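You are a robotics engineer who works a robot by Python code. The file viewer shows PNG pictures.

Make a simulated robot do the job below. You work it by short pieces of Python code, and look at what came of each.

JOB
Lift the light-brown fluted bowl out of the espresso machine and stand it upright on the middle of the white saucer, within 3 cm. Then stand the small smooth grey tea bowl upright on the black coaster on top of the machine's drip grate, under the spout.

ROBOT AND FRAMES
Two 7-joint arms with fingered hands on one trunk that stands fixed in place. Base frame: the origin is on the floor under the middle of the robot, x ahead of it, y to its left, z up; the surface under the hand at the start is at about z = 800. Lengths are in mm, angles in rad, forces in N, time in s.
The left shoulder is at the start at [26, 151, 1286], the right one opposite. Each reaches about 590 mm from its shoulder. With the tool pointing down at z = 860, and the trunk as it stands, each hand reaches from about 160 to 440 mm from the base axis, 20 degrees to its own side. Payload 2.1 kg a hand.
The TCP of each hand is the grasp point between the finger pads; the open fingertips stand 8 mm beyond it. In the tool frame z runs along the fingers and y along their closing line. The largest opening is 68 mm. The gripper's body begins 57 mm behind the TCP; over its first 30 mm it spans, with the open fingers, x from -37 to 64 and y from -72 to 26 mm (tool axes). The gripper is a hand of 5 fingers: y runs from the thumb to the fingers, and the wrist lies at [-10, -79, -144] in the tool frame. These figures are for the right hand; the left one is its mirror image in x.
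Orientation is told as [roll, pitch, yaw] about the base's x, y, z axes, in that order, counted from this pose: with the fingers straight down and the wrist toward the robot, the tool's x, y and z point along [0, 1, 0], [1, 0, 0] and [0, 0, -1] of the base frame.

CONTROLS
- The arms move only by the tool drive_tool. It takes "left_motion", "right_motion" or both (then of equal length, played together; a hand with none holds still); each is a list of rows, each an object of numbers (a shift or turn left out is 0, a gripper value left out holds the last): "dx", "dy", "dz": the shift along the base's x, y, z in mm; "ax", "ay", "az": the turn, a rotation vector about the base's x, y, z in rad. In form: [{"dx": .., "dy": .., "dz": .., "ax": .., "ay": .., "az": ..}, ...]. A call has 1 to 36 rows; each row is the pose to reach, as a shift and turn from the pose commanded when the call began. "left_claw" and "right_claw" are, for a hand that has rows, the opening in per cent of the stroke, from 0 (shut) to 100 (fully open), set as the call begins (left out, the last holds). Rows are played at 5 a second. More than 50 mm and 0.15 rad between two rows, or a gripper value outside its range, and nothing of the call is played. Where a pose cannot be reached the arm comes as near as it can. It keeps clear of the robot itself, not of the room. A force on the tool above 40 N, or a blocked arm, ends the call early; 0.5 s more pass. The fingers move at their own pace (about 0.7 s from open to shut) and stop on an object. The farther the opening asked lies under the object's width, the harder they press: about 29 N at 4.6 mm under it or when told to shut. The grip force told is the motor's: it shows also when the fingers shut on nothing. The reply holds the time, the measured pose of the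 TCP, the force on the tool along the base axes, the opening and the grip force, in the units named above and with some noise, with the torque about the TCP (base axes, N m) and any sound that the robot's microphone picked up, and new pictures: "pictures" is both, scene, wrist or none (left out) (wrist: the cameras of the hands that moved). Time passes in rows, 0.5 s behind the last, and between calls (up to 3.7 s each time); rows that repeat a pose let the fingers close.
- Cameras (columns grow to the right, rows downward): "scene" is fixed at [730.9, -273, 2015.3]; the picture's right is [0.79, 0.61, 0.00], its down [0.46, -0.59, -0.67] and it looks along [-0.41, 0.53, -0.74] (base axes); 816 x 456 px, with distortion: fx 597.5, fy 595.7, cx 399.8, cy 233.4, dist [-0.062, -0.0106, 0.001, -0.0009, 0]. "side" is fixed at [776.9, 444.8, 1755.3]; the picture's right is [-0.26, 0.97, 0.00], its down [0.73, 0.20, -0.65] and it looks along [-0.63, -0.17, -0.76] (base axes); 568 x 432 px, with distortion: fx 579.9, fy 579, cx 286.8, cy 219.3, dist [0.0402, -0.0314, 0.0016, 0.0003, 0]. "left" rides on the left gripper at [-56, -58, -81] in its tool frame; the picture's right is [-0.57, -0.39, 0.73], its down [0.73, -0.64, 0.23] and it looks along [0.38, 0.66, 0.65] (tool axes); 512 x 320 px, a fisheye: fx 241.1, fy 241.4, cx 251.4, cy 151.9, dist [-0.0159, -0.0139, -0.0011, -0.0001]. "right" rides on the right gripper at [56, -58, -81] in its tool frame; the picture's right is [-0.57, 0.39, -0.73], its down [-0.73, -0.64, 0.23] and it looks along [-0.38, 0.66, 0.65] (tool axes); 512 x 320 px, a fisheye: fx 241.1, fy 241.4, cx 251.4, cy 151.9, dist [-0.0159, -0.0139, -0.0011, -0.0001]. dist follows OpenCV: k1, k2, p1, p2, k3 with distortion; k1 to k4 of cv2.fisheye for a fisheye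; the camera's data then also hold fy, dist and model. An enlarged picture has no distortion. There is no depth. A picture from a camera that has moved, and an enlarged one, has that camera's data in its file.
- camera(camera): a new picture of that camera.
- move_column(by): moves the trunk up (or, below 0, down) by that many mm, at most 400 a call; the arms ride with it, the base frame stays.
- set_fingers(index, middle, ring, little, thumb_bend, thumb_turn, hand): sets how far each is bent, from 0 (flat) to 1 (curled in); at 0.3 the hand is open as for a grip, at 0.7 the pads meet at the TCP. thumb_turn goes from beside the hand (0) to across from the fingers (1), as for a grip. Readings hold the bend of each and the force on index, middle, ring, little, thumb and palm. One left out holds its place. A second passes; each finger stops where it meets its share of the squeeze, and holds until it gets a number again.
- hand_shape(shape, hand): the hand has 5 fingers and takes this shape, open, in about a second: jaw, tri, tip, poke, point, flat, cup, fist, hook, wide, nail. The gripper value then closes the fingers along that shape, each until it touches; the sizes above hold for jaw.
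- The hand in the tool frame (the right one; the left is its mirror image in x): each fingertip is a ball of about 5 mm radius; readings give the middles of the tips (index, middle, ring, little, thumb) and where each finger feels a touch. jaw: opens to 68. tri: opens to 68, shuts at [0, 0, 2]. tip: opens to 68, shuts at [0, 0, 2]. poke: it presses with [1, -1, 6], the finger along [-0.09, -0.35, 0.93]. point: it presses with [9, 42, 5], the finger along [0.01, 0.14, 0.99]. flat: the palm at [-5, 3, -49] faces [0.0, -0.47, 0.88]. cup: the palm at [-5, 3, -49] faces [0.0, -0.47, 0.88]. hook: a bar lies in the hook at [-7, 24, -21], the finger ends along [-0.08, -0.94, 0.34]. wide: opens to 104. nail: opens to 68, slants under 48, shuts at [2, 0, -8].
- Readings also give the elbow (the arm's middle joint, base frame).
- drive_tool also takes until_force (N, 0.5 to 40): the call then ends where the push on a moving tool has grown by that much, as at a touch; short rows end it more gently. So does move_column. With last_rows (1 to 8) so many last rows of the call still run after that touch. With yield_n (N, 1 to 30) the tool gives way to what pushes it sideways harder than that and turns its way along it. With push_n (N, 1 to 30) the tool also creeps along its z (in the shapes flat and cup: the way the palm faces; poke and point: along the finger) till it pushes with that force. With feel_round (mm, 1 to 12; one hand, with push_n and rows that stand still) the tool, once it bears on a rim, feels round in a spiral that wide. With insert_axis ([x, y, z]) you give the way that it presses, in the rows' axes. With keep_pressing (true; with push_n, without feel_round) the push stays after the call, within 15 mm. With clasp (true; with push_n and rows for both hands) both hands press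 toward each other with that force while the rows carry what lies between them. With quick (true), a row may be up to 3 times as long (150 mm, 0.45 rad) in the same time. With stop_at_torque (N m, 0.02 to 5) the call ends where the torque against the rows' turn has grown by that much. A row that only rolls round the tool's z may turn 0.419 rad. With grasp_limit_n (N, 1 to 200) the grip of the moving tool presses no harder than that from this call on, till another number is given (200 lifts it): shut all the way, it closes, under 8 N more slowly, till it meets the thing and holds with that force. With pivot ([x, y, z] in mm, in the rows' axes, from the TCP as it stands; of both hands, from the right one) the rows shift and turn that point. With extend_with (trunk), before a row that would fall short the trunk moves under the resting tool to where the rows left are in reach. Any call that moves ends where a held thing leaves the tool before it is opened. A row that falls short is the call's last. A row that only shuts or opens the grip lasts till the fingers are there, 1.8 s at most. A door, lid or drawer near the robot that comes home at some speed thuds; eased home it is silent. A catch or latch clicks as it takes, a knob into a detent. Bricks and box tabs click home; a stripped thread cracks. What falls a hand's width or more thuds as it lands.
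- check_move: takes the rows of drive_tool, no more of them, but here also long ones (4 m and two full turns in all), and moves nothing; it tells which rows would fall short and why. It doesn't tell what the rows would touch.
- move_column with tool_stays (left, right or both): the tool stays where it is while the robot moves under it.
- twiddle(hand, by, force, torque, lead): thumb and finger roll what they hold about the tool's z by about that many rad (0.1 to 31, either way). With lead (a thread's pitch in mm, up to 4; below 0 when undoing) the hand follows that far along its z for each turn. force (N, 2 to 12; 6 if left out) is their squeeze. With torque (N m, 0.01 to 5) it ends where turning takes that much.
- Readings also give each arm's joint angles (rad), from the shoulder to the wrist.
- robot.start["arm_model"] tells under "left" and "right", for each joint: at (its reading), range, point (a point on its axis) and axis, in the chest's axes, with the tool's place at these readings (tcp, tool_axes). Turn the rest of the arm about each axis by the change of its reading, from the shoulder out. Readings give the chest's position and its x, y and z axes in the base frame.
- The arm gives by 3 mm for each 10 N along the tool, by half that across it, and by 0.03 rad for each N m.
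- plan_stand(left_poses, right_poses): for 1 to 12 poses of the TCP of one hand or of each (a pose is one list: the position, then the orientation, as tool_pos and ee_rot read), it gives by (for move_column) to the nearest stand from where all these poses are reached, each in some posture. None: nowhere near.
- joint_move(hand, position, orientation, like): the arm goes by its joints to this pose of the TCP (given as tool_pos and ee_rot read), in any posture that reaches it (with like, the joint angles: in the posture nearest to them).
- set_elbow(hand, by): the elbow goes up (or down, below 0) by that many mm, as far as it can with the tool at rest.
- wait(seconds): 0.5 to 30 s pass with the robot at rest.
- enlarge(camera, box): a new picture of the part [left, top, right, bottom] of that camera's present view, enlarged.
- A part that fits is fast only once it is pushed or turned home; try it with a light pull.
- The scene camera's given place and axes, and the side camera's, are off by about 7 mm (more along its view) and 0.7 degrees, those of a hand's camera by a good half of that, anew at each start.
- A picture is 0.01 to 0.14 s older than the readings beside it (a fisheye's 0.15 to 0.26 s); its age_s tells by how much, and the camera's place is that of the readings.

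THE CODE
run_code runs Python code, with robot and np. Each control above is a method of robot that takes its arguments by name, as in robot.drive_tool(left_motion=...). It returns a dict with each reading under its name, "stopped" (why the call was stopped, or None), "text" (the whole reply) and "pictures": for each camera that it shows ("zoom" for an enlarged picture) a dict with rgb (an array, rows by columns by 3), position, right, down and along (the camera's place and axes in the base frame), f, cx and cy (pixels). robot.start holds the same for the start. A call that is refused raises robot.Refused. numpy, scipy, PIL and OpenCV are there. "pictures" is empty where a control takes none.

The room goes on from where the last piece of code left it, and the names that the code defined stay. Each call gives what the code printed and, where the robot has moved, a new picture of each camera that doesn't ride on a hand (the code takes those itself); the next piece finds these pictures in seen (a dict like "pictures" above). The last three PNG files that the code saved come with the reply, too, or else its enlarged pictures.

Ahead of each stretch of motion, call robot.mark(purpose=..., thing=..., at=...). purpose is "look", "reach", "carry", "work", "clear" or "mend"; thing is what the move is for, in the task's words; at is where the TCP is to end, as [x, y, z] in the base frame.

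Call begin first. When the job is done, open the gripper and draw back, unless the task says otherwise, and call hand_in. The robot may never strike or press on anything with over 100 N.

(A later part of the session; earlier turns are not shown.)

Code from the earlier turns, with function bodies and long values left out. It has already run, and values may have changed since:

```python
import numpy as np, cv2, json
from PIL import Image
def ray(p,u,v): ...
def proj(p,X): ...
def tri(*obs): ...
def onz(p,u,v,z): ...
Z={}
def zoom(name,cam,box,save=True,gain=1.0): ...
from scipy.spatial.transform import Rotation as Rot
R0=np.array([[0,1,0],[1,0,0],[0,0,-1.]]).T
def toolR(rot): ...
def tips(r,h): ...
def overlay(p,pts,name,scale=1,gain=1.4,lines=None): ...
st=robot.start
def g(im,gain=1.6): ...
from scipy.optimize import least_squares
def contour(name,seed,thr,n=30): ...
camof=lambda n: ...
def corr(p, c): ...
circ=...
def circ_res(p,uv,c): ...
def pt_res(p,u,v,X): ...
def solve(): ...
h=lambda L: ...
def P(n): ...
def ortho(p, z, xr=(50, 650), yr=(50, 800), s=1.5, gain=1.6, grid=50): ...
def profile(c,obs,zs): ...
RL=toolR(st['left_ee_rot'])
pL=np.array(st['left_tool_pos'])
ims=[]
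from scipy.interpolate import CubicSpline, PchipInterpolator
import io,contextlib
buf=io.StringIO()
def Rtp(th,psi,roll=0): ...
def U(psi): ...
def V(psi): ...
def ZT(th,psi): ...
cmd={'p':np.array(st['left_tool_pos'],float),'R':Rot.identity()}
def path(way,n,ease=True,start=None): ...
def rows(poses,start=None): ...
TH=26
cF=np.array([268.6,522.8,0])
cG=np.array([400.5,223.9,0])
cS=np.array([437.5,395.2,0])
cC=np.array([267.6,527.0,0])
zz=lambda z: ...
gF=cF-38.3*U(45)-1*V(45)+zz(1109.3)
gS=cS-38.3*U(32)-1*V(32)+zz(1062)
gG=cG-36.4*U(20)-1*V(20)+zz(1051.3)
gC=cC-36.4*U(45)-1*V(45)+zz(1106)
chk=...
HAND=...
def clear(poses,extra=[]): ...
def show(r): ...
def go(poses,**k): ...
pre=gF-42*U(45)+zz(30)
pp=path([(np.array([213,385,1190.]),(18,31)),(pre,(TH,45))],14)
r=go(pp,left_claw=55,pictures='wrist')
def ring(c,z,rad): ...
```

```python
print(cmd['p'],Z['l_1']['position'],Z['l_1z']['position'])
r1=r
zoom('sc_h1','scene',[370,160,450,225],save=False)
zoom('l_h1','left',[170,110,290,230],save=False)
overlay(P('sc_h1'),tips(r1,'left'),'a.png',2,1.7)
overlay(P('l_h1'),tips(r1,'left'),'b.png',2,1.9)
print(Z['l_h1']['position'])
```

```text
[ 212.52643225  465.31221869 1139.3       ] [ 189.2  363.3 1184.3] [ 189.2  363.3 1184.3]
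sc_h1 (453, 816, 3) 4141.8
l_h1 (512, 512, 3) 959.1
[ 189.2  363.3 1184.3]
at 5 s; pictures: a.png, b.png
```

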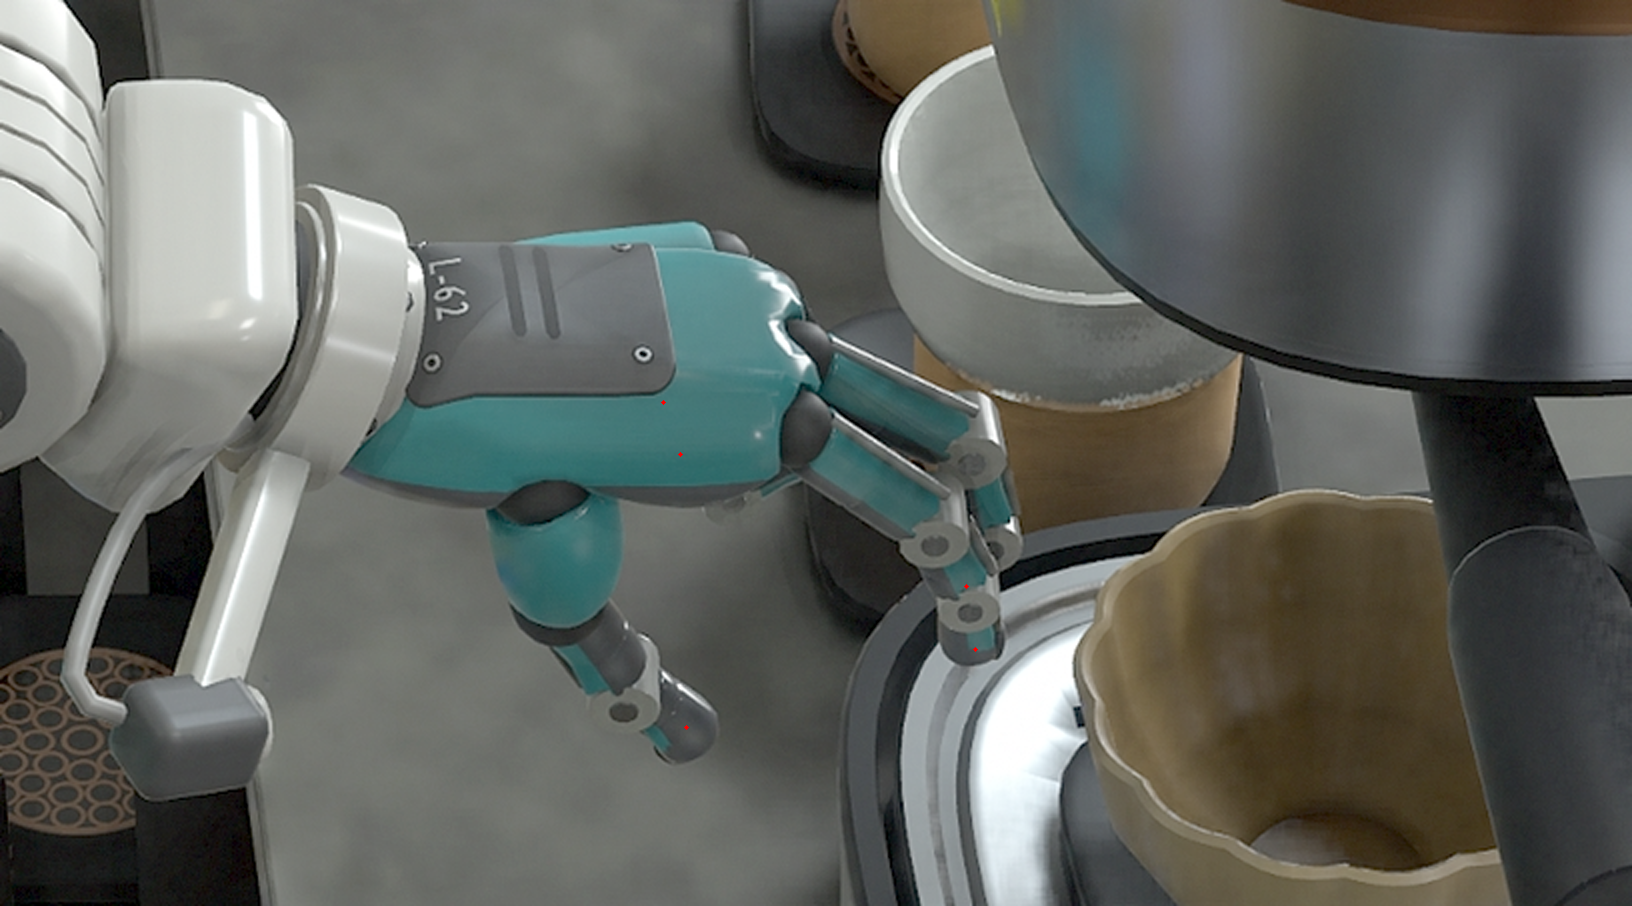

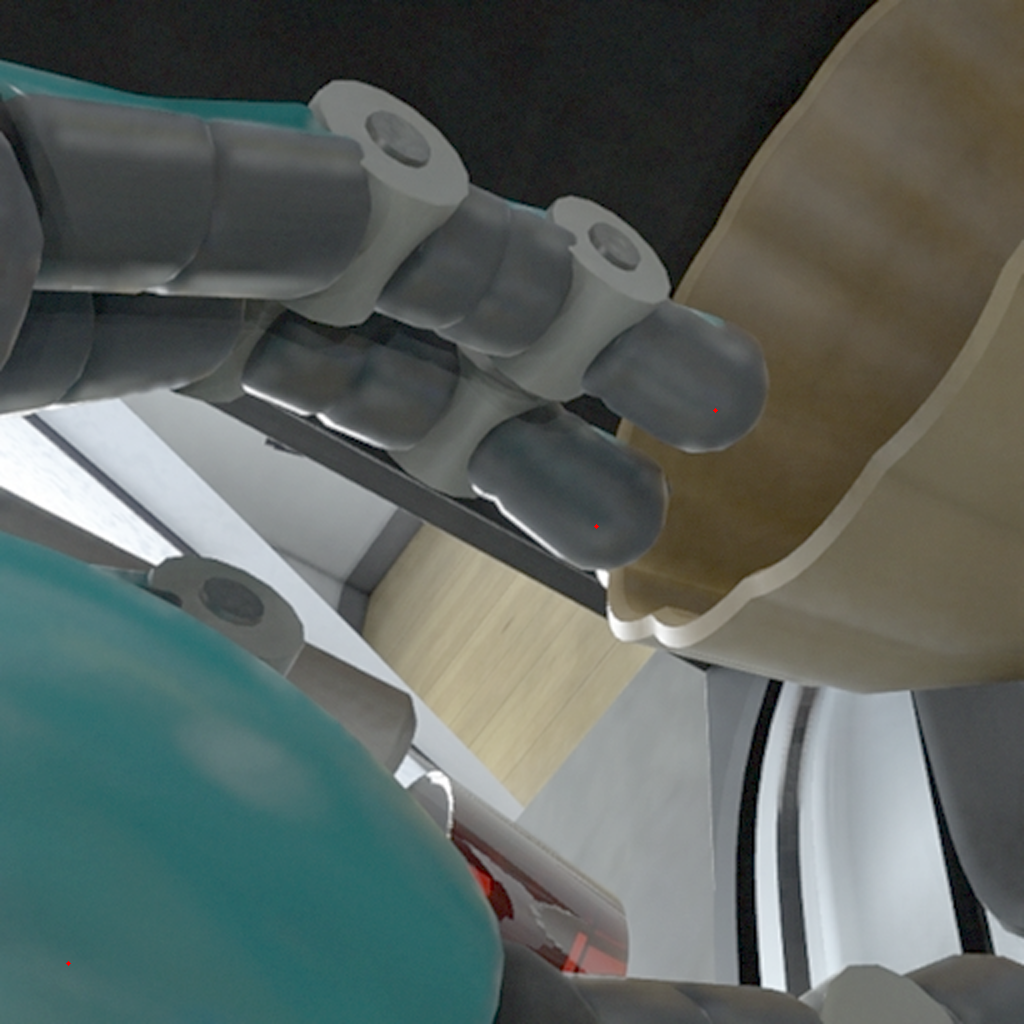

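```python
def totool(r,X): return (np.array(X)-r['left_tool_pos'])@toolR(r['left_ee_rot'])
o,d=ray(P('l_h1'),116,300); M=toolR(r1['left_ee_rot']); ot=totool(r1,o); dt=d@M
for x in (11,13,15): print((ot+dt*(x-ot[0])/dt[0]).round(1))
print(totool(r1,tri((P('l_h1'),116,300),(P('sc_h1'),722/2,513/2))[0]))
# bowl silhouette from this low view
for o in profile(cF[:2],{'l_1z':h([(540,168),(565,205),(592,235),(607,280),(615,320),(608,360)])},range(1124,1074,-4)): print(o)
for o in profile(cF[:2],{'l_1z':h([(360,448),(400,457),(445,465),(490,462),(530,450),(570,420)])},range(1124,1074,-4)): print(o)
print('spout',tri((P('l_1z'),172/2,183/2),(P('l_m3'),308,392)))
# rim in tool frame at grasp
Mg=Rtp(TH,45).as_matrix()@R0
for a in (-40,-25,0,25,40):
    X=cF-42.4*U(45-a)+zz(1124.5); print(a,((X-gF)@Mg).round(1))
```

```text
[ 11.   16.2 -24.7]
[ 13.   18.4 -23. ]
[ 15.   20.6 -21.4]
[ -2.47255195   0.2985258  -37.12017469]
(1124, [44.9])
(1120, [45.4])
(1116, [43.1])
(1112, [41.2])
(1108, [41.7])
(1104, [40.3])
(1100, [39.1])
(1096, [36.1])
(1092, [33.3])
(1088, [31.0])
(1084, [26.4])
(1080, [21.2])
(1076, [16.8])
(1124, [42.7])
(1120, [43.2])
(1116, [41.3])
(1112, [39.7])
(1108, [40.4])
(1104, [37.8])
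(1100, [35.9])
(1096, [34.5])
(1092, [31.1])
(1088, [28.9])
(1084, [24.6])
(1080, [18.8])
(1076, [13.1])
spout (array([ 260. ,  526. , 1196.1]), [0.7, 0.7])
-40 [-26.3  11.9 -11.1]
-25 [-16.9   6.5 -13.7]
0 [  1.    3.  -15.5]
25 [ 18.9   6.5 -13.7]
40 [ 28.3  11.9 -11.1]
at 5 s; pictures: none, as the robot has not moved
```

```python
cmd['p']=np.array(r1['left_tool_pos'],float)
gF=cF-39.0*U(45)-0.5*V(45)+zz(1109.5)
pp=path([(gF-20*U(45)+zz(24),(TH,45)),(gF-6.5*U(45)+zz(12),(TH,45)),(gF,(TH,45))],8)
HAND[2]=((18,17,-24),7);HAND[3]=((28,10,-33),7);HAND[7]=((19,19,-40),8)
print(clear(pp),gF)
r=go(pp,pictures='wrist'); show(r); r2=r
zoom('l_2z','left',[170,90,370,290],save=False)
overlay(P('l_2z'),tips(r,'left'),'a.png',2,1.7,[ring(cF,1124,42.4),ring(cC,1077.3,27)])
zoom('sc_2z','scene',[395,170,495,250],save=False)
overlay(P('sc_2z'),tips(r,'left'),'b.png',1,1.7,[ring(cF,1124,42.4),ring(cC,1077.3,27)])
```

```text
{'head': (np.float64(38.3), (10, -5, -70)), 'tray': (np.float64(15.0), (0, -22, 1)), 'column': (np.float64(75.1), (6, 38, -25)), 'handle': (np.float64(40.8), (6, 38, -25)), 'porta': (np.float64(14.5), (6, 22, -54)), 'spout': (np.float64(26.0), (6, 38, -25))} [ 241.37638892  494.86928214 1109.5       ]
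stopped None
t 6.8
left_tool_pos [243.2, 495.6, 1113.1]
left_ee_rot [0.002, -0.454, 0.782]
left_wrist_force [0.5, 1.0, 0.0]
left_ft_torque [-0.01, 0.0, 0.03]
left_opening 37.4
left_gripper_force 0.0
left_finger forces [0.1, 0.0, 0.0, 0.1, 0.0, 0.0]
left_fingertips [[-6.9, 22.9, 3.6], [5.5, 23.9, 2.6], [16.4, -5.2, -35.9], [22.7, -4.6, -41.4], [0.7, -24.4, 2.3]]
left_joint angles [-0.192, 0.571, 0.974, 1.876, 0.459, -1.056, 0.134]
left_elbow [0.7, 286.0, 1114.1]
> left joints allow a turn about the tool's z of: [1.92, -3.665]
l_2z (512, 512, 3) 497.1
sc_2z (453, 816, 3) 3360.1
at 7 s; pictures: scene, side, a.png, b.png
```

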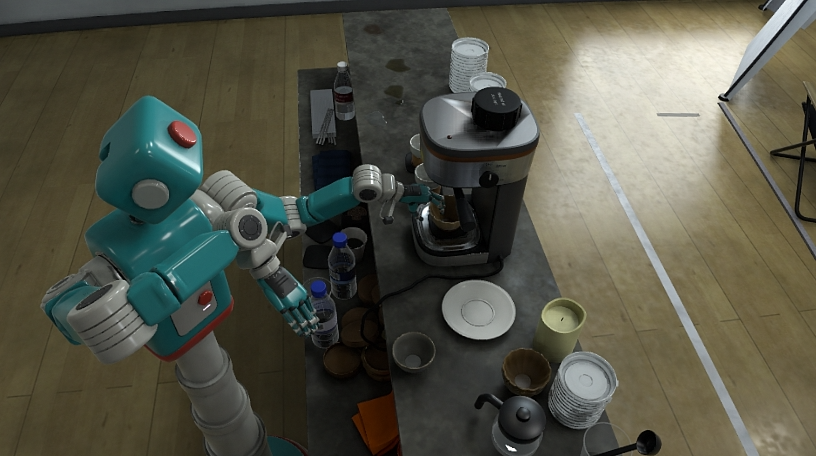

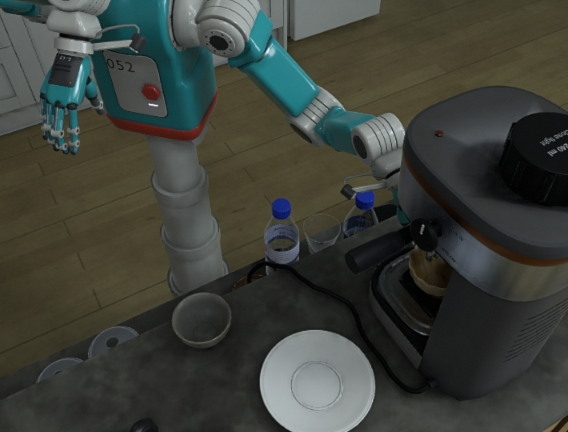

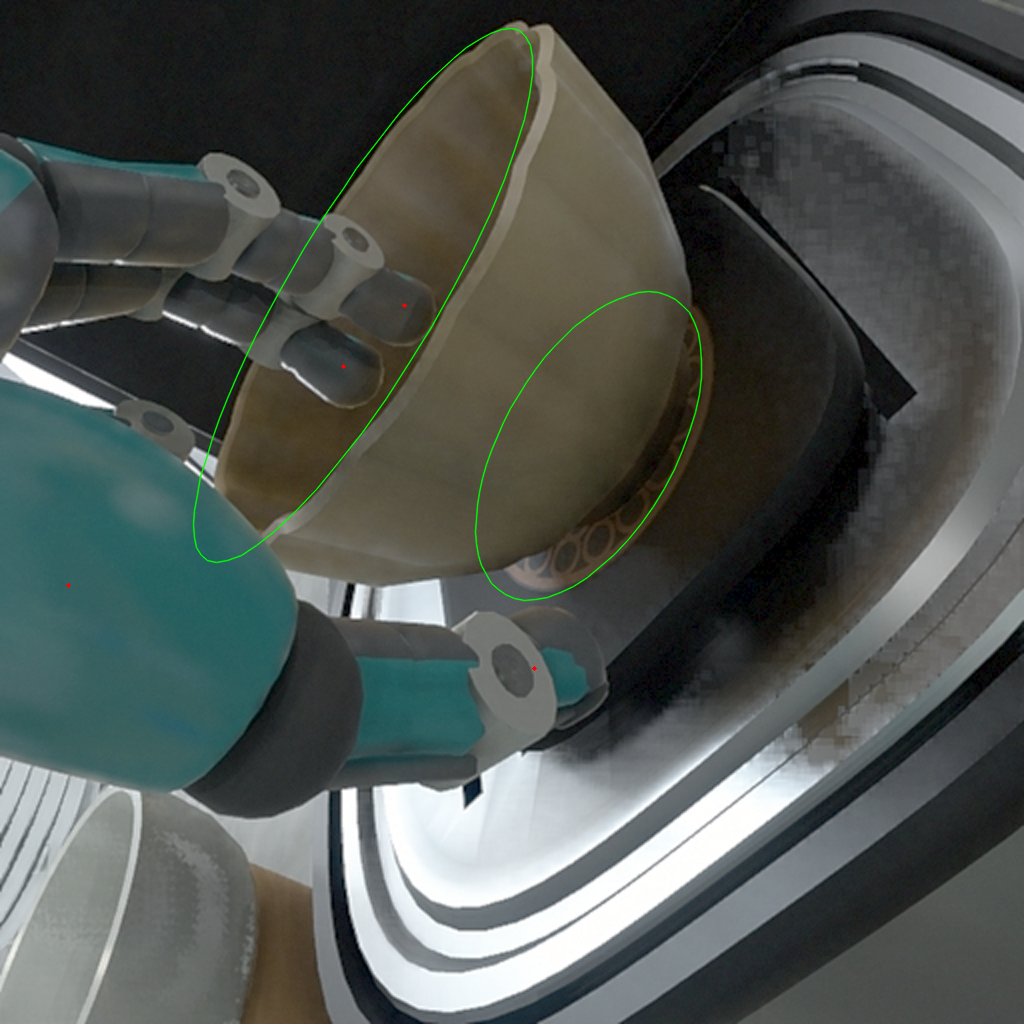

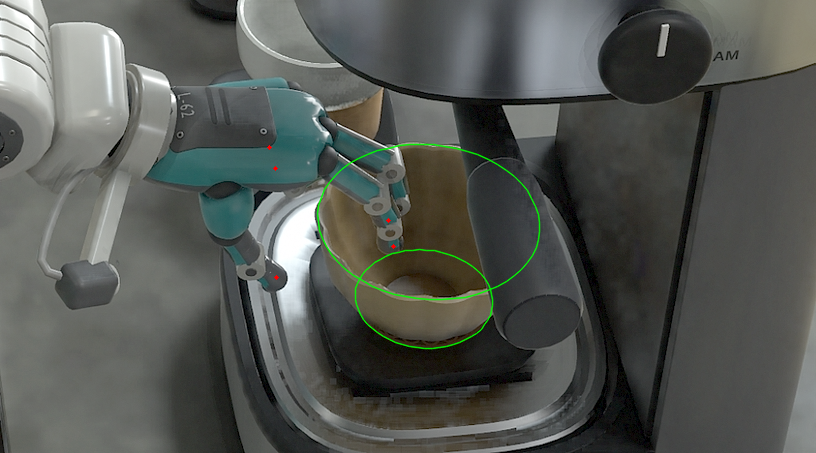

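```python
rr=robot.camera(camera='left'); print(rr['text']); print(rr['pictures']['left']['position'], r2['pictures']['left']['position'])
zoom('l_3z','left',[170,90,370,290],save=False)
overlay(P('l_3z'),tips(r2,'left'),'a.png',2,1.7,[ring(cF,1124,42.4),ring(cC,1077.3,27)])
```

```text
taken
[ 220.6  395.4 1158.1] [ 220.6  395.4 1158.1]
l_3z (512, 512, 3) 497.1
at 7 s; pictures: a.png
```

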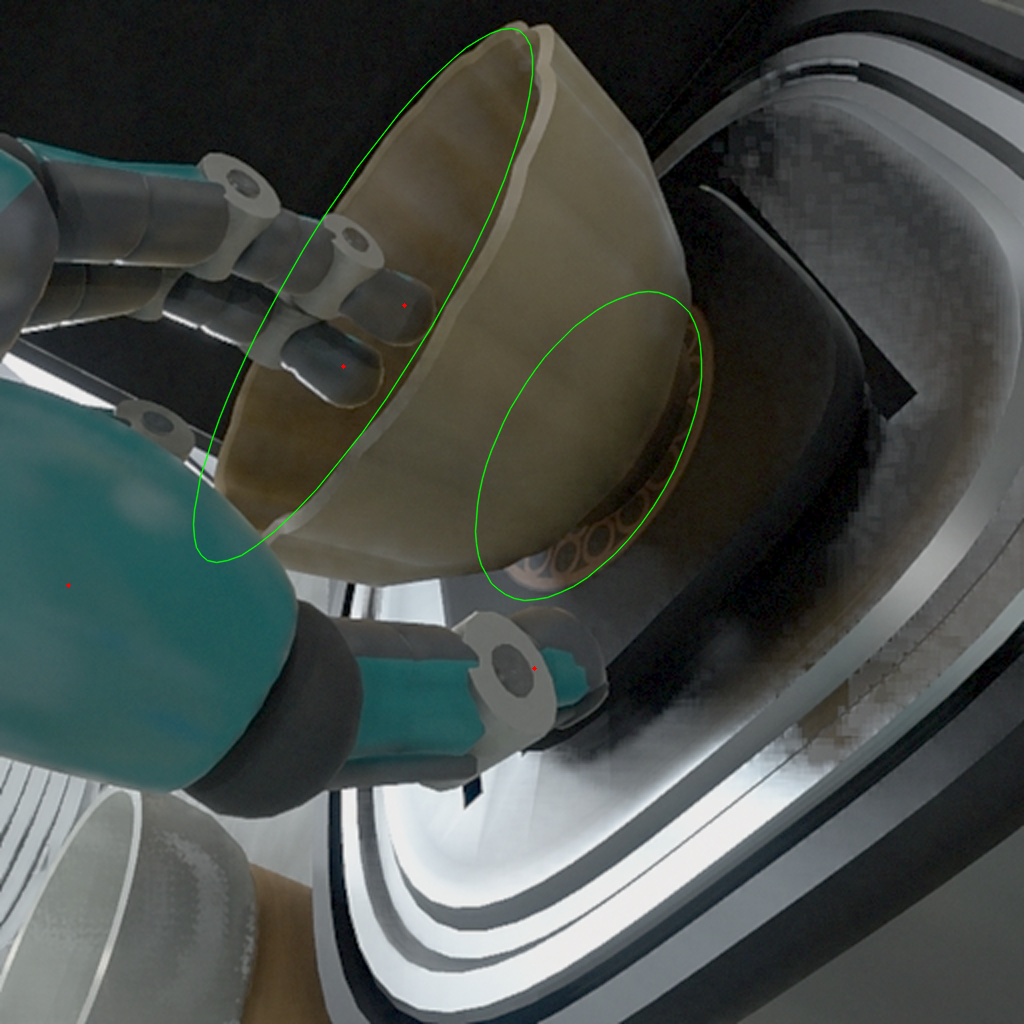

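```python
p=cmd['p']+np.array([-1.6,-0.8,-2.5])
r=go([(p,cmd['R'])]*4,left_claw=0,pictures='wrist'); show(r); r3=r
zoom('l_3z','left',[170,90,370,290],save=False)
overlay(P('l_3z'),tips(r,'left'),'a.png',2,1.7,[ring(cF,1124,42.4),ring(cC,1077.3,27)])
zoom('sc_2z','scene',[395,170,495,250],save=False)
overlay(P('sc_2z'),tips(r,'left'),'b.png',1,1.7,[ring(cF,1124,42.4),ring(cC,1077.3,27)])
```

```text
stopped None
t 8.1
left_tool_pos [241.9, 495.6, 1108.7]
left_ee_rot [0.002, -0.454, 0.782]
left_wrist_force [0.1, -0.4, 1.3]
left_ft_torque [0.03, 0.0, -0.02]
left_opening 0.3
left_gripper_force 0.7
left_finger forces [0.8, 0.4, 0.1, 0.0, 1.0, 0.0]
left_fingertips [[-5.6, 4.8, 4.0], [5.7, 6.1, 3.0], [16.4, -5.2, -35.9], [22.7, -4.6, -41.4], [-0.3, -7.3, 3.1]]
left_joint angles [-0.199, 0.559, 0.977, 1.881, 0.459, -1.049, 0.133]
left_elbow [-1.8, 283.3, 1115.3]
> left_touch: [[-6.0, 2.4, 3.0], [6.5, 2.6, 3.5], -, -, [1.1, -2.8, 2.4]]
> left joints allow a turn about the tool's z of: [1.92, -3.665]
l_3z (512, 512, 3) 497.1
sc_2z (453, 816, 3) 3360.1
at 8 s; pictures: scene, side, a.png, b.png
```

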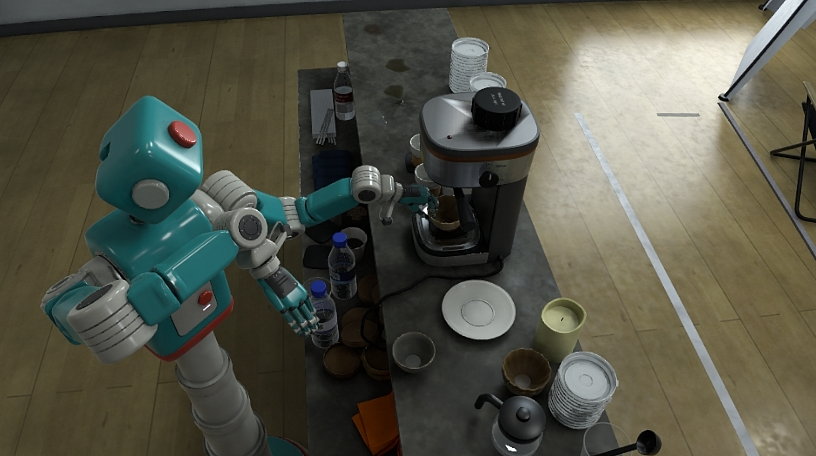

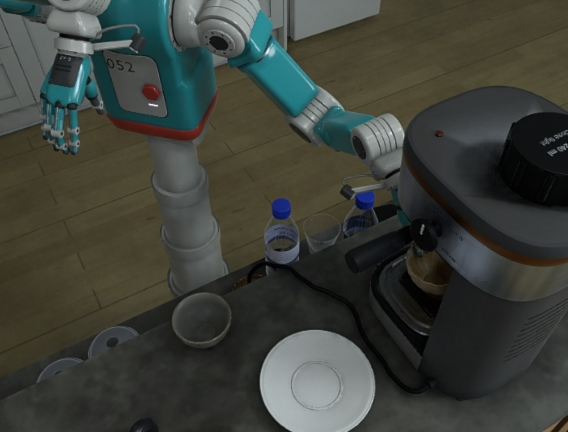

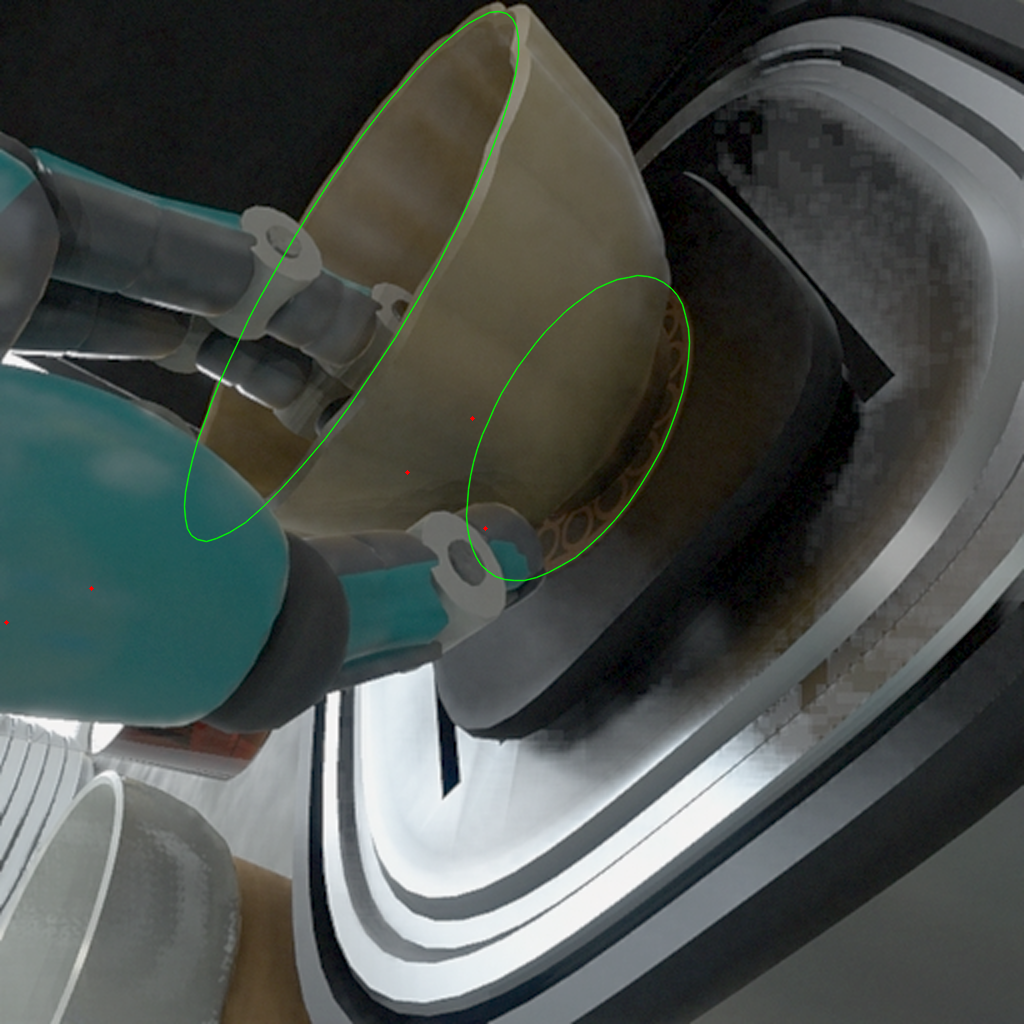

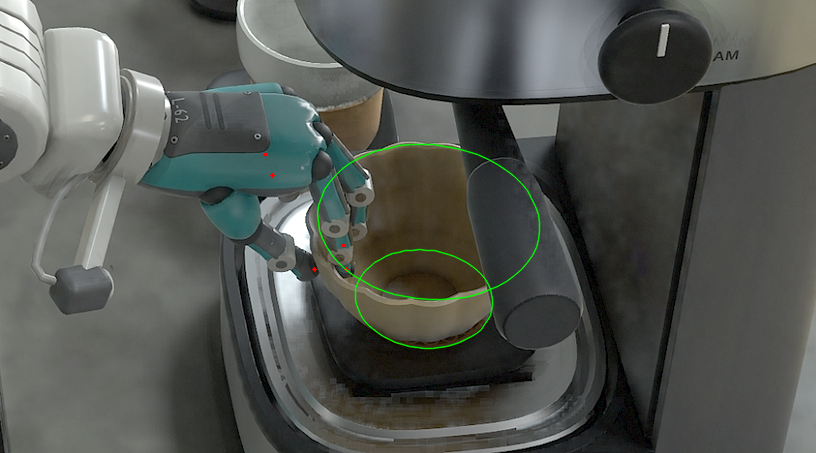

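```python
r=robot.wait(seconds=0.6); show(r); print(r['left_bend'])
zoom('sc_2z','scene',[395,170,495,250],save=False)
overlay(P('sc_2z'),tips(r,'left'),'b.png',2,1.7,[ring(cF,1124,42.4),ring(cC,1077.3,27)])
```

```text
stopped None
t 8.7
left_tool_pos [242.1, 495.6, 1108.7]
left_ee_rot [0.002, -0.454, 0.782]
left_wrist_force [1.6, 0.7, 0.7]
left_ft_torque [0.01, -0.03, -0.01]
left_opening 0.3
left_gripper_force 28.9
left_finger forces [14.6, 13.2, 0.0, 0.1, 27.2, 0.1]
left_fingertips [[-5.8, 2.9, 3.0], [5.1, 5.1, 2.7], [16.0, -4.6, -37.5], [24.9, -5.4, -42.9], [1.8, -3.1, 2.2]]
left_joint angles [-0.199, 0.559, 0.977, 1.881, 0.459, -1.049, 0.133]
left_elbow [-1.8, 283.3, 1115.3]
> left_touch: [[-5.6, 0.6, 3.0], [5.9, 4.0, 2.9], -, -, [1.0, -2.0, 1.8]]
[0.7, 0.7, 0.97, 0.98, 0.72, 1.0]
sc_2z (453, 816, 3) 3360.1
at 9 s; pictures: scene, side, b.png
```

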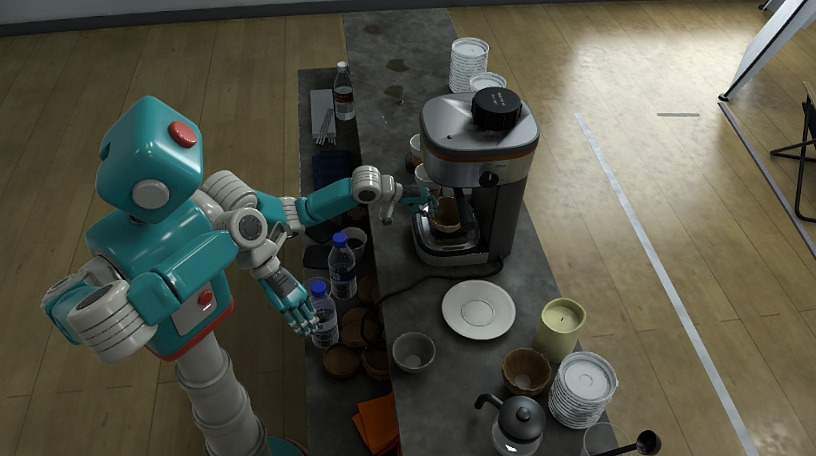

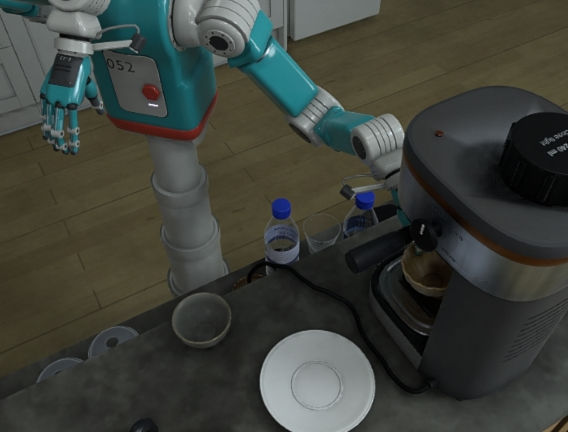

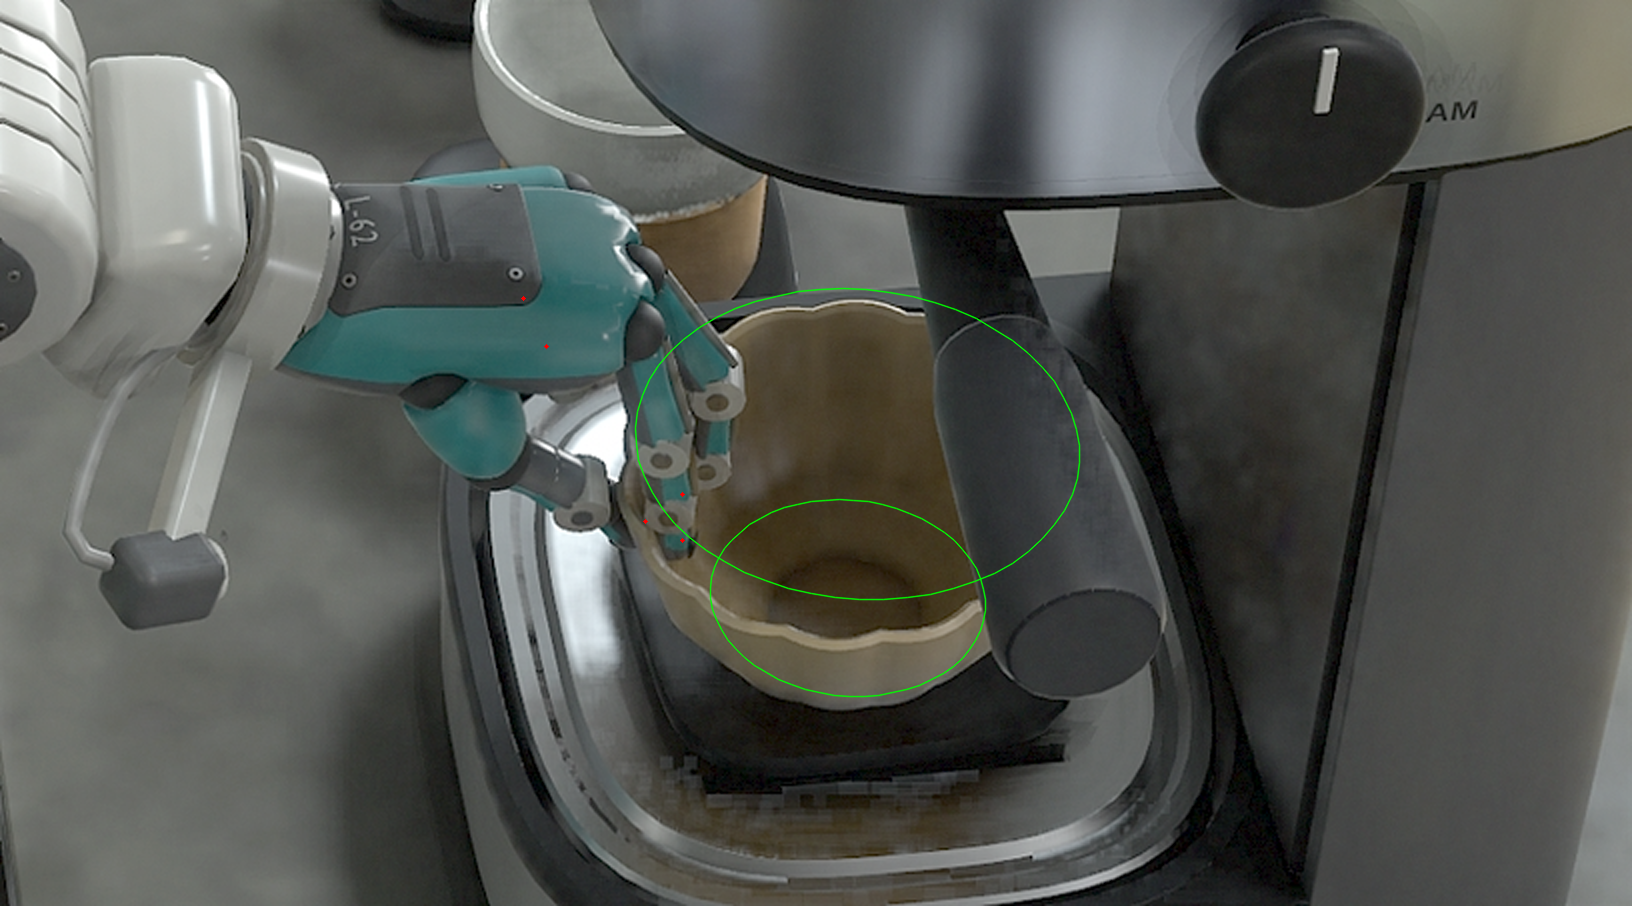

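```python
robot.mark(purpose='carry',thing='light-brown fluted bowl to the white saucer',at=gS.round(1).tolist())
pp=path([(cmd['p']+zz(18)-3*U(45),(TH,45))],5)
r=go(pp+[pp[-1]],pictures='wrist'); show(r); r4=r
zoom('l_4z','left',[170,70,390,290],save=False)
zoom('sc_4z','scene',[405,180,485,245],save=False)
zoom('sd_4z','side',[370,215,465,315],save=False)
overlay(P('l_4z'),tips(r,'left'),'a.png',2,1.7)
overlay(P('sc_4z'),tips(r,'left'),'b.png',1,1.7)
overlay(P('sd_4z'),tips(r,'left'),'c.png',2,1.9)
```

```text
stopped None
t 10.2
left_tool_pos [239.1, 492.8, 1128.0]
left_ee_rot [0.001, -0.452, 0.782]
left_wrist_force [-0.3, 0.7, -2.2]
left_ft_torque [0.04, 0.02, -0.01]
left_opening 0.3
left_gripper_force 28.9
left_finger forces [16.3, 13.8, 0.0, 0.0, 29.3, 0.1]
left_fingertips [[-5.8, 2.9, 3.0], [6.8, 3.6, 1.6], [15.8, -5.2, -43.3], [23.9, -3.0, -45.6], [-0.1, -2.0, 0.8]]
left_joint angles [-0.201, 0.588, 1.004, 1.936, 0.475, -1.126, 0.152]
left_elbow [2.1, 292.2, 1119.7]
> left_touch: [[-5.5, 1.2, 3.4], [6.4, 3.3, 2.1], -, -, [-0.1, -1.6, 1.2]]
> left joints allow a turn about the tool's z of: [3.142, -3.665]
l_4z (512, 512, 3) 437.0
sc_4z (453, 816, 3) 4141.8
sd_4z (434, 568, 3) 2518.9
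at 10 s; pictures: scene, side, a.png, b.png, c.png
```

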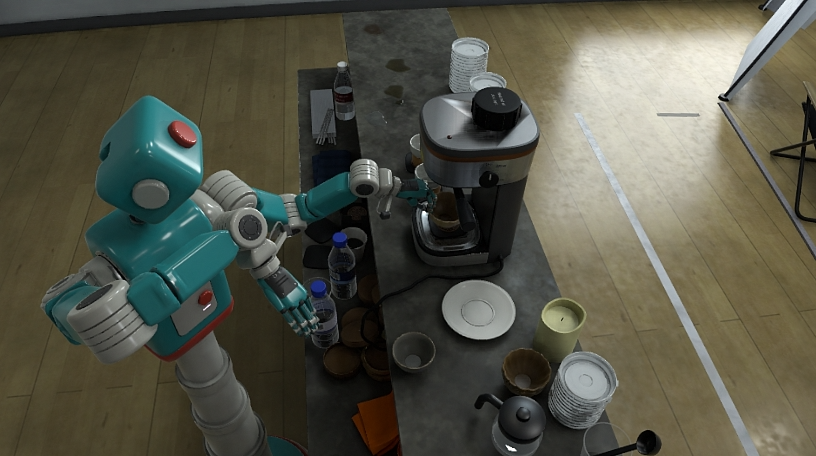

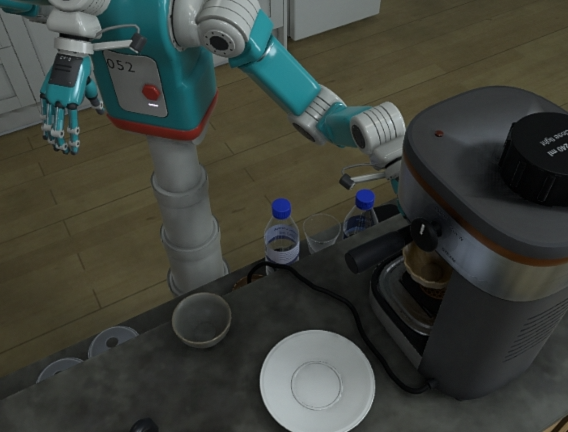

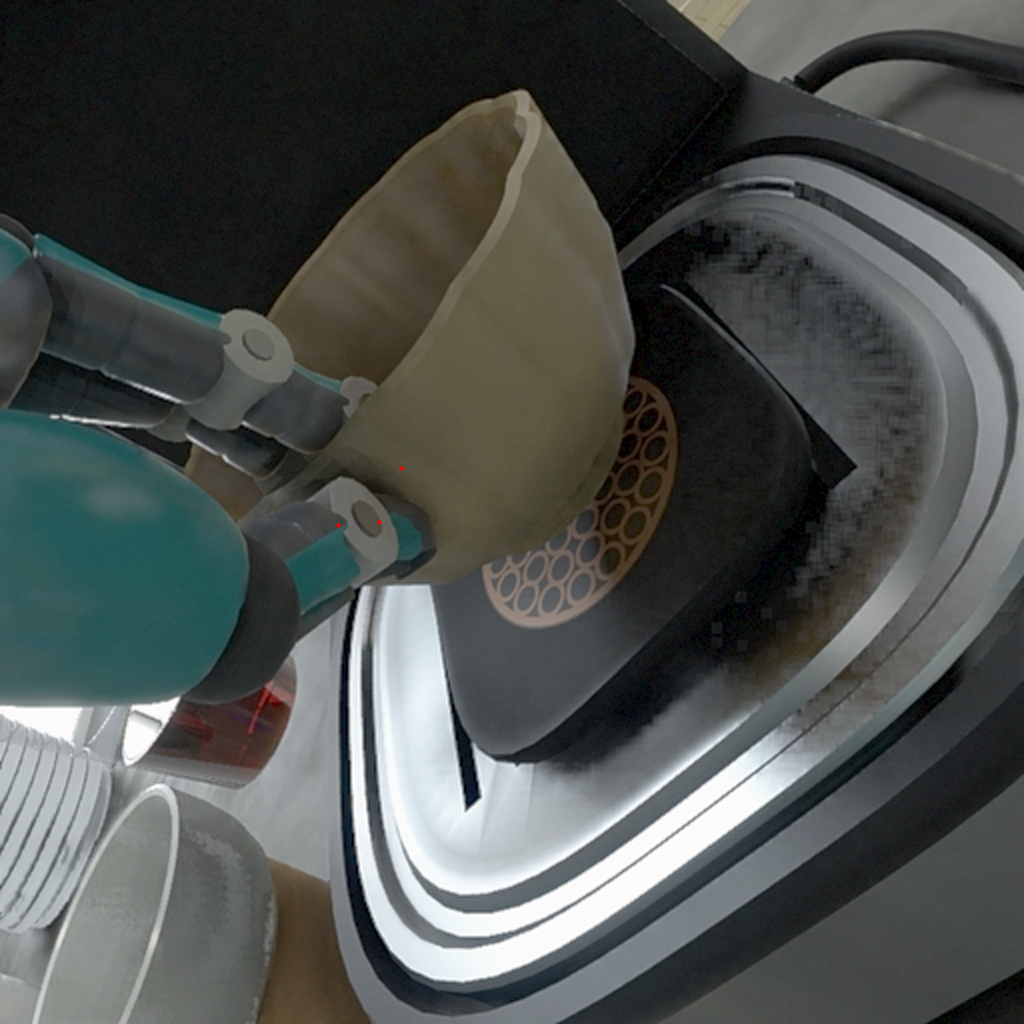

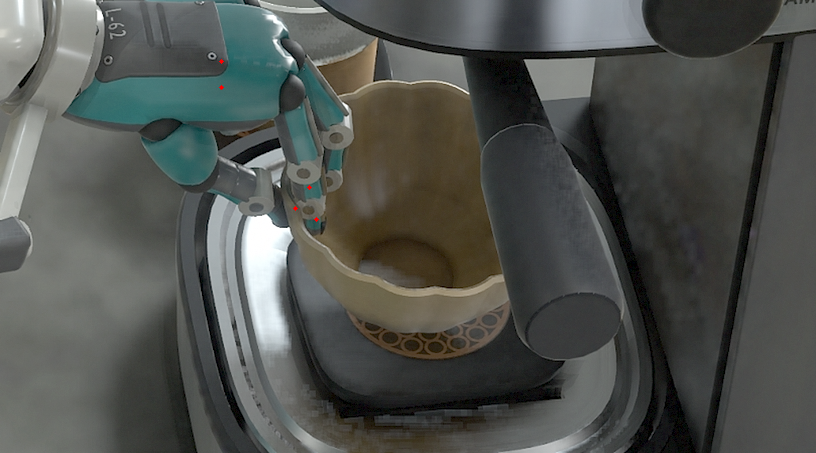

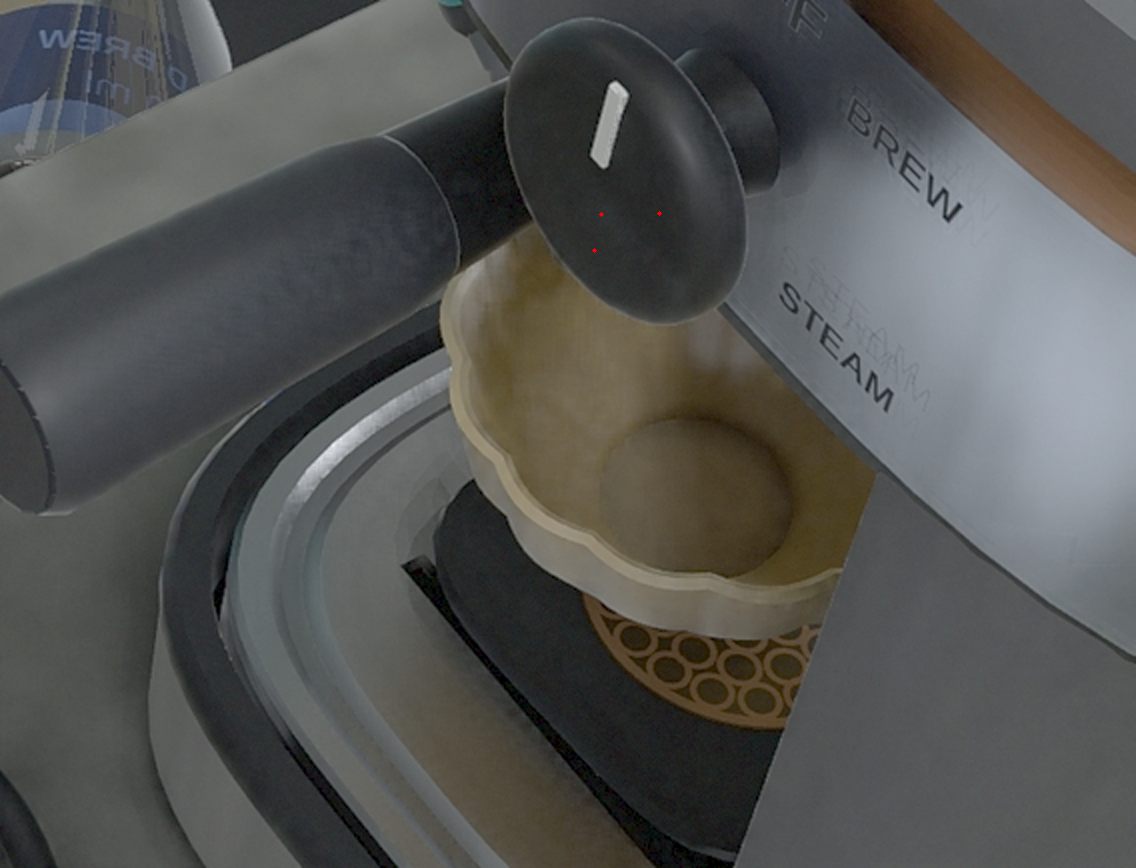

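```python
def fitbowl(rim,floor,Rr,Rf,H,x0):
    def parts(x):
        n=np.array([x[3],x[4],1.]); n/=np.linalg.norm(n); return x[:3],n
    def f(x):
        c,n=parts(x); out=[]
        for obs,cc,R in ((rim,c,Rr),(floor,c-H*n,Rf)):
            for nm,L in obs.items():
                p=P(nm)
                e1=np.cross(n,[1,0,0]); e1/=np.linalg.norm(e1); e2=np.cross(n,e1)
                t=np.linspace(0,2*np.pi,720); C=cc+R*(np.outer(np.cos(t),e1)+np.outer(np.sin(t),e2))
                for u,v in L:
                    o,d=ray(p,u,v); w=C-o; dist=np.linalg.norm(w-np.outer(w@d,d),axis=1)
                    X=o+d*((cc-o)@n)/(d@n)
                    out.append(dist.min()*np.sign(np.linalg.norm(X-cc)-R))
        return np.array(out)
    s=least_squares(f,np.r_[x0,0,0],x_scale=[1,1,1,.02,.02],diff_step=None,loss='soft_l1')
    c,n=parts(s.x); print('rim centre',c.round(1),'axis',n.round(3),'tilt',np.degrees(np.arccos(n[2])).round(1),'rms',s.fun.std().round(2))
    return c,n
c,n=fitbowl({'sc_4z':[(345,97),(380,83),(430,83),(466,95),(288,200),(305,238),(345,270),(400,290),(450,292),(500,278)],
 'sd_4z':h([(450,290),(450,350),(470,425),(520,495),(600,548),(680,580),(780,593),(835,577)]),
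 'l_4z':h([(275,305),(340,225),(410,155),(480,105),(525,105),(520,170),(480,260),(420,350),(380,395)])},
 {'sc_4z':[(358,268),(375,245),(405,238),(435,248),(454,275)],'sd_4z':h([(600,485),(625,438),(690,417),(760,443),(793,500),(770,558)])},42.4,15.4,44.1,[268,515,1138])
M4=toolR(r4['left_ee_rot']); 
baseF=c-46.8*n
print('base',baseF,'tilt u,v',n@U(45),n@V(45))
bT=totool(r4,baseF); nT=n@M4; print(bT,nT)
```

```text
rim centre [ 269.4  513.2 1138.3] axis [ 0.088 -0.05   0.995] tilt 5.8 rms 0.39
base [ 265.29447268  515.50840555 1091.72872048] tilt u,v 0.026769101184090188 -0.0978354151956013
[-2.39523501 15.27222776 47.73310914] [-0.09686074  0.45889271 -0.88319617]
at 10 s; pictures: none, as the robot has not moved
```

```python
print('cap1',tri((P('sc_0'),339,238),(P('sd_0'),365,195)),'cap2',tri((P('sc_0'),318,287),(P('sd_0'),281,206)))
def level(n):
    a=np.cross(n,[0,0,1.]); return Rot.from_rotvec(a/np.linalg.norm(a)*np.arcsin(np.linalg.norm(a)))
Rnow=Rot.from_euler('xyz',r4['left_ee_rot'])
Rl=level(n)*Rnow
def ang(R):
    e=R.as_euler('xyz'); return (-np.degrees(e[1]),np.degrees(e[2]),e[0])
def yawed(R,d): return Rot.from_euler('z',np.radians(d))*R
def tcp_for(base,R,bT): return np.array(base)-(R.as_matrix()@R0)@bT
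def uv(u,v,z): return cC+u*U(45)+v*V(45)+zz(z)
way=[]
for b,d in [(uv(-55,-22,1094),-1),(uv(-72,-105,1093),-6),(uv(-22,-190,1072),-12),(cS+zz(1043),-15)]:
    R=yawed(Rl,d); way.append((tcp_for(b,R,bT),ang(R)))
print(way)
pp=path(way,20)
BOWL=[(tuple(bT+nT*30),32),(tuple(bT+nT*8),8)]
print(clear(pp),'\n',clear(pp,BOWL))
print(robot.check_move(left_motion=rows(pp))['text'])
print([ (p+R.as_matrix()@R0@np.array([-56,-58,-81.])).round() for p,R in pp[-8:]])
```

```text
cap1 (array([  58.7,  392.9, 1002. ]), [1.3, 1.3]) cap2 (array([ 119.8,  256.6, 1000.5]), [0.2, 0.2])
[(array([ 214.56617452,  452.15288153, 1128.91738117]), (np.float64(27.31567897154983), np.float64(46.636491620419385), np.float64(-0.10923414591220632))), (array([ 259.57026878,  384.10829587, 1127.91738117]), (np.float64(27.31567897154983), np.float64(41.63649162041938), np.float64(-0.10923414591220626))), (array([ 353.34781364,  362.73516354, 1106.91738117]), (np.float64(27.31567897154983), np.float64(35.63649162041938), np.float64(-0.10923414591220637))), (array([ 403.7477129 ,  382.59097915, 1077.91738117]), (np.float64(27.31567897154983), np.float64(32.63649162041938), np.float64(-0.10923414591220629)))]
{'head': (np.float64(42.5), (10, -5, -70)), 'tray': (np.float64(30.9), (0, -22, 1)), 'column': (np.float64(85.1), (6, 38, -25)), 'handle': (np.float64(41.9), (6, 22, -54)), 'porta': (np.float64(14.7), (6, 22, -54)), 'spout': (np.float64(26.4), (6, 38, -25))} 
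 {'head': (np.float64(42.5), (10, -5, -70)), 'tray': (np.float64(10.3), (np.float64(-5.301057127729708), np.float64(29.03900896989937), np.float64(21.237223929704868))), 'column': (np.float64(48.8), (np.float64(-5.301057127729708), np.float64(29.03900896989937), np.float64(21.237223929704868))), 'handle': (np.float64(41.9), (6, 22, -54)), 'porta': (np.float64(14.7), (6, 22, -54)), 'spout': (np.float64(26.4), (6, 38, -25))}
every row is in reach
left fingertips at the last pose, as now bent (base frame): [[412.0, 380.0, 1079.0], [406.0, 391.0, 1079.0], [374.0, 388.0, 1114.0], [370.0, 395.0, 1116.0], [404.0, 383.0, 1078.0]]
[array([ 288.,  272., 1164.]), array([ 304.,  271., 1158.]), array([ 317.,  273., 1153.]), array([ 328.,  278., 1146.]), array([ 337.,  283., 1140.]), array([ 344.,  288., 1135.]), array([ 349.,  292., 1131.]), array([ 352.,  294., 1128.])]
at 10 s; pictures: scene, side
```

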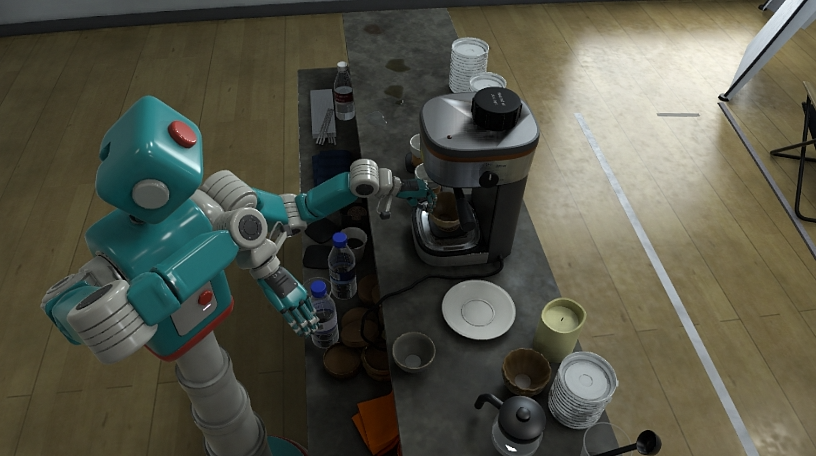

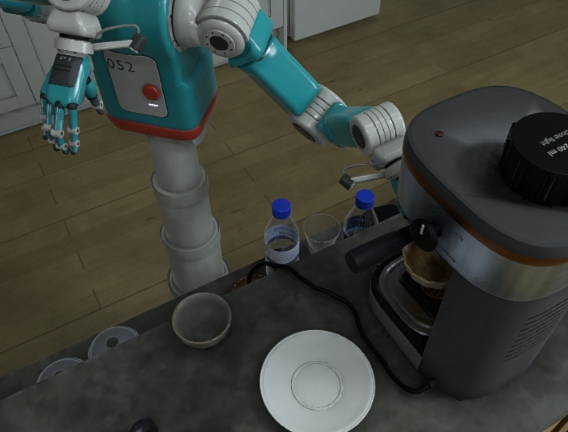

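```python
print(cmd['p'])
cmd['p']=cmd['p']+np.array([2,1.2,2.0])
pp=path(way,20)
r=go(pp,pictures='wrist'); show(r); r5=r; print(cmd['p'])
zoom('l_5z','left',[170,70,390,290],save=False)
zoom('sc_5z','scene',[425,260,530,345],save=False)
zoom('sd_5z','side',[250,310,385,432],save=False)
overlay(P('l_5z'),tips(r,'left'),'a.png',2,1.4)
overlay(P('sc_5z'),tips(r,'left'),'b.png',1,1.4)
overlay(P('sd_5z'),tips(r,'left'),'c.png',2,1.6)
```

```text
[ 237.65506858  491.9479618  1125.        ]
stopped None
t 14.7
left_tool_pos [402.7, 382.7, 1077.6]
left_ee_rot [-0.112, -0.474, 0.572]
left_wrist_force [0.9, -0.1, -0.5]
left_ft_torque [-0.01, 0.06, 0.01]
left_opening 0.3
left_gripper_force 28.5
left_finger forces [16.5, 13.8, 0.1, 0.1, 29.4, 0.0]
left_fingertips [[-5.8, 2.9, 3.0], [6.8, 3.6, 1.6], [16.3, -3.4, -42.9], [24.4, -3.7, -47.5], [-0.1, -2.0, 0.8]]
left_joint angles [0.258, 0.457, 0.382, 1.637, 0.204, -0.894, 0.262]
left_elbow [92.2, 256.2, 1103.4]
> left_touch: [[-5.6, 2.4, 2.0], [6.2, 2.9, 2.2], -, -, [-0.4, -0.3, 0.5]]
> left joints allow a turn about the tool's z of: [1.92, -2.269]
[ 403.7477129   382.59097915 1077.91738117]
l_5z (512, 512, 3) 437.0
sc_5z (453, 816, 3) 3151.6
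sd_5z (434, 568, 3) 2078.9
at 15 s; pictures: scene, side, a.png, b.png, c.png
```

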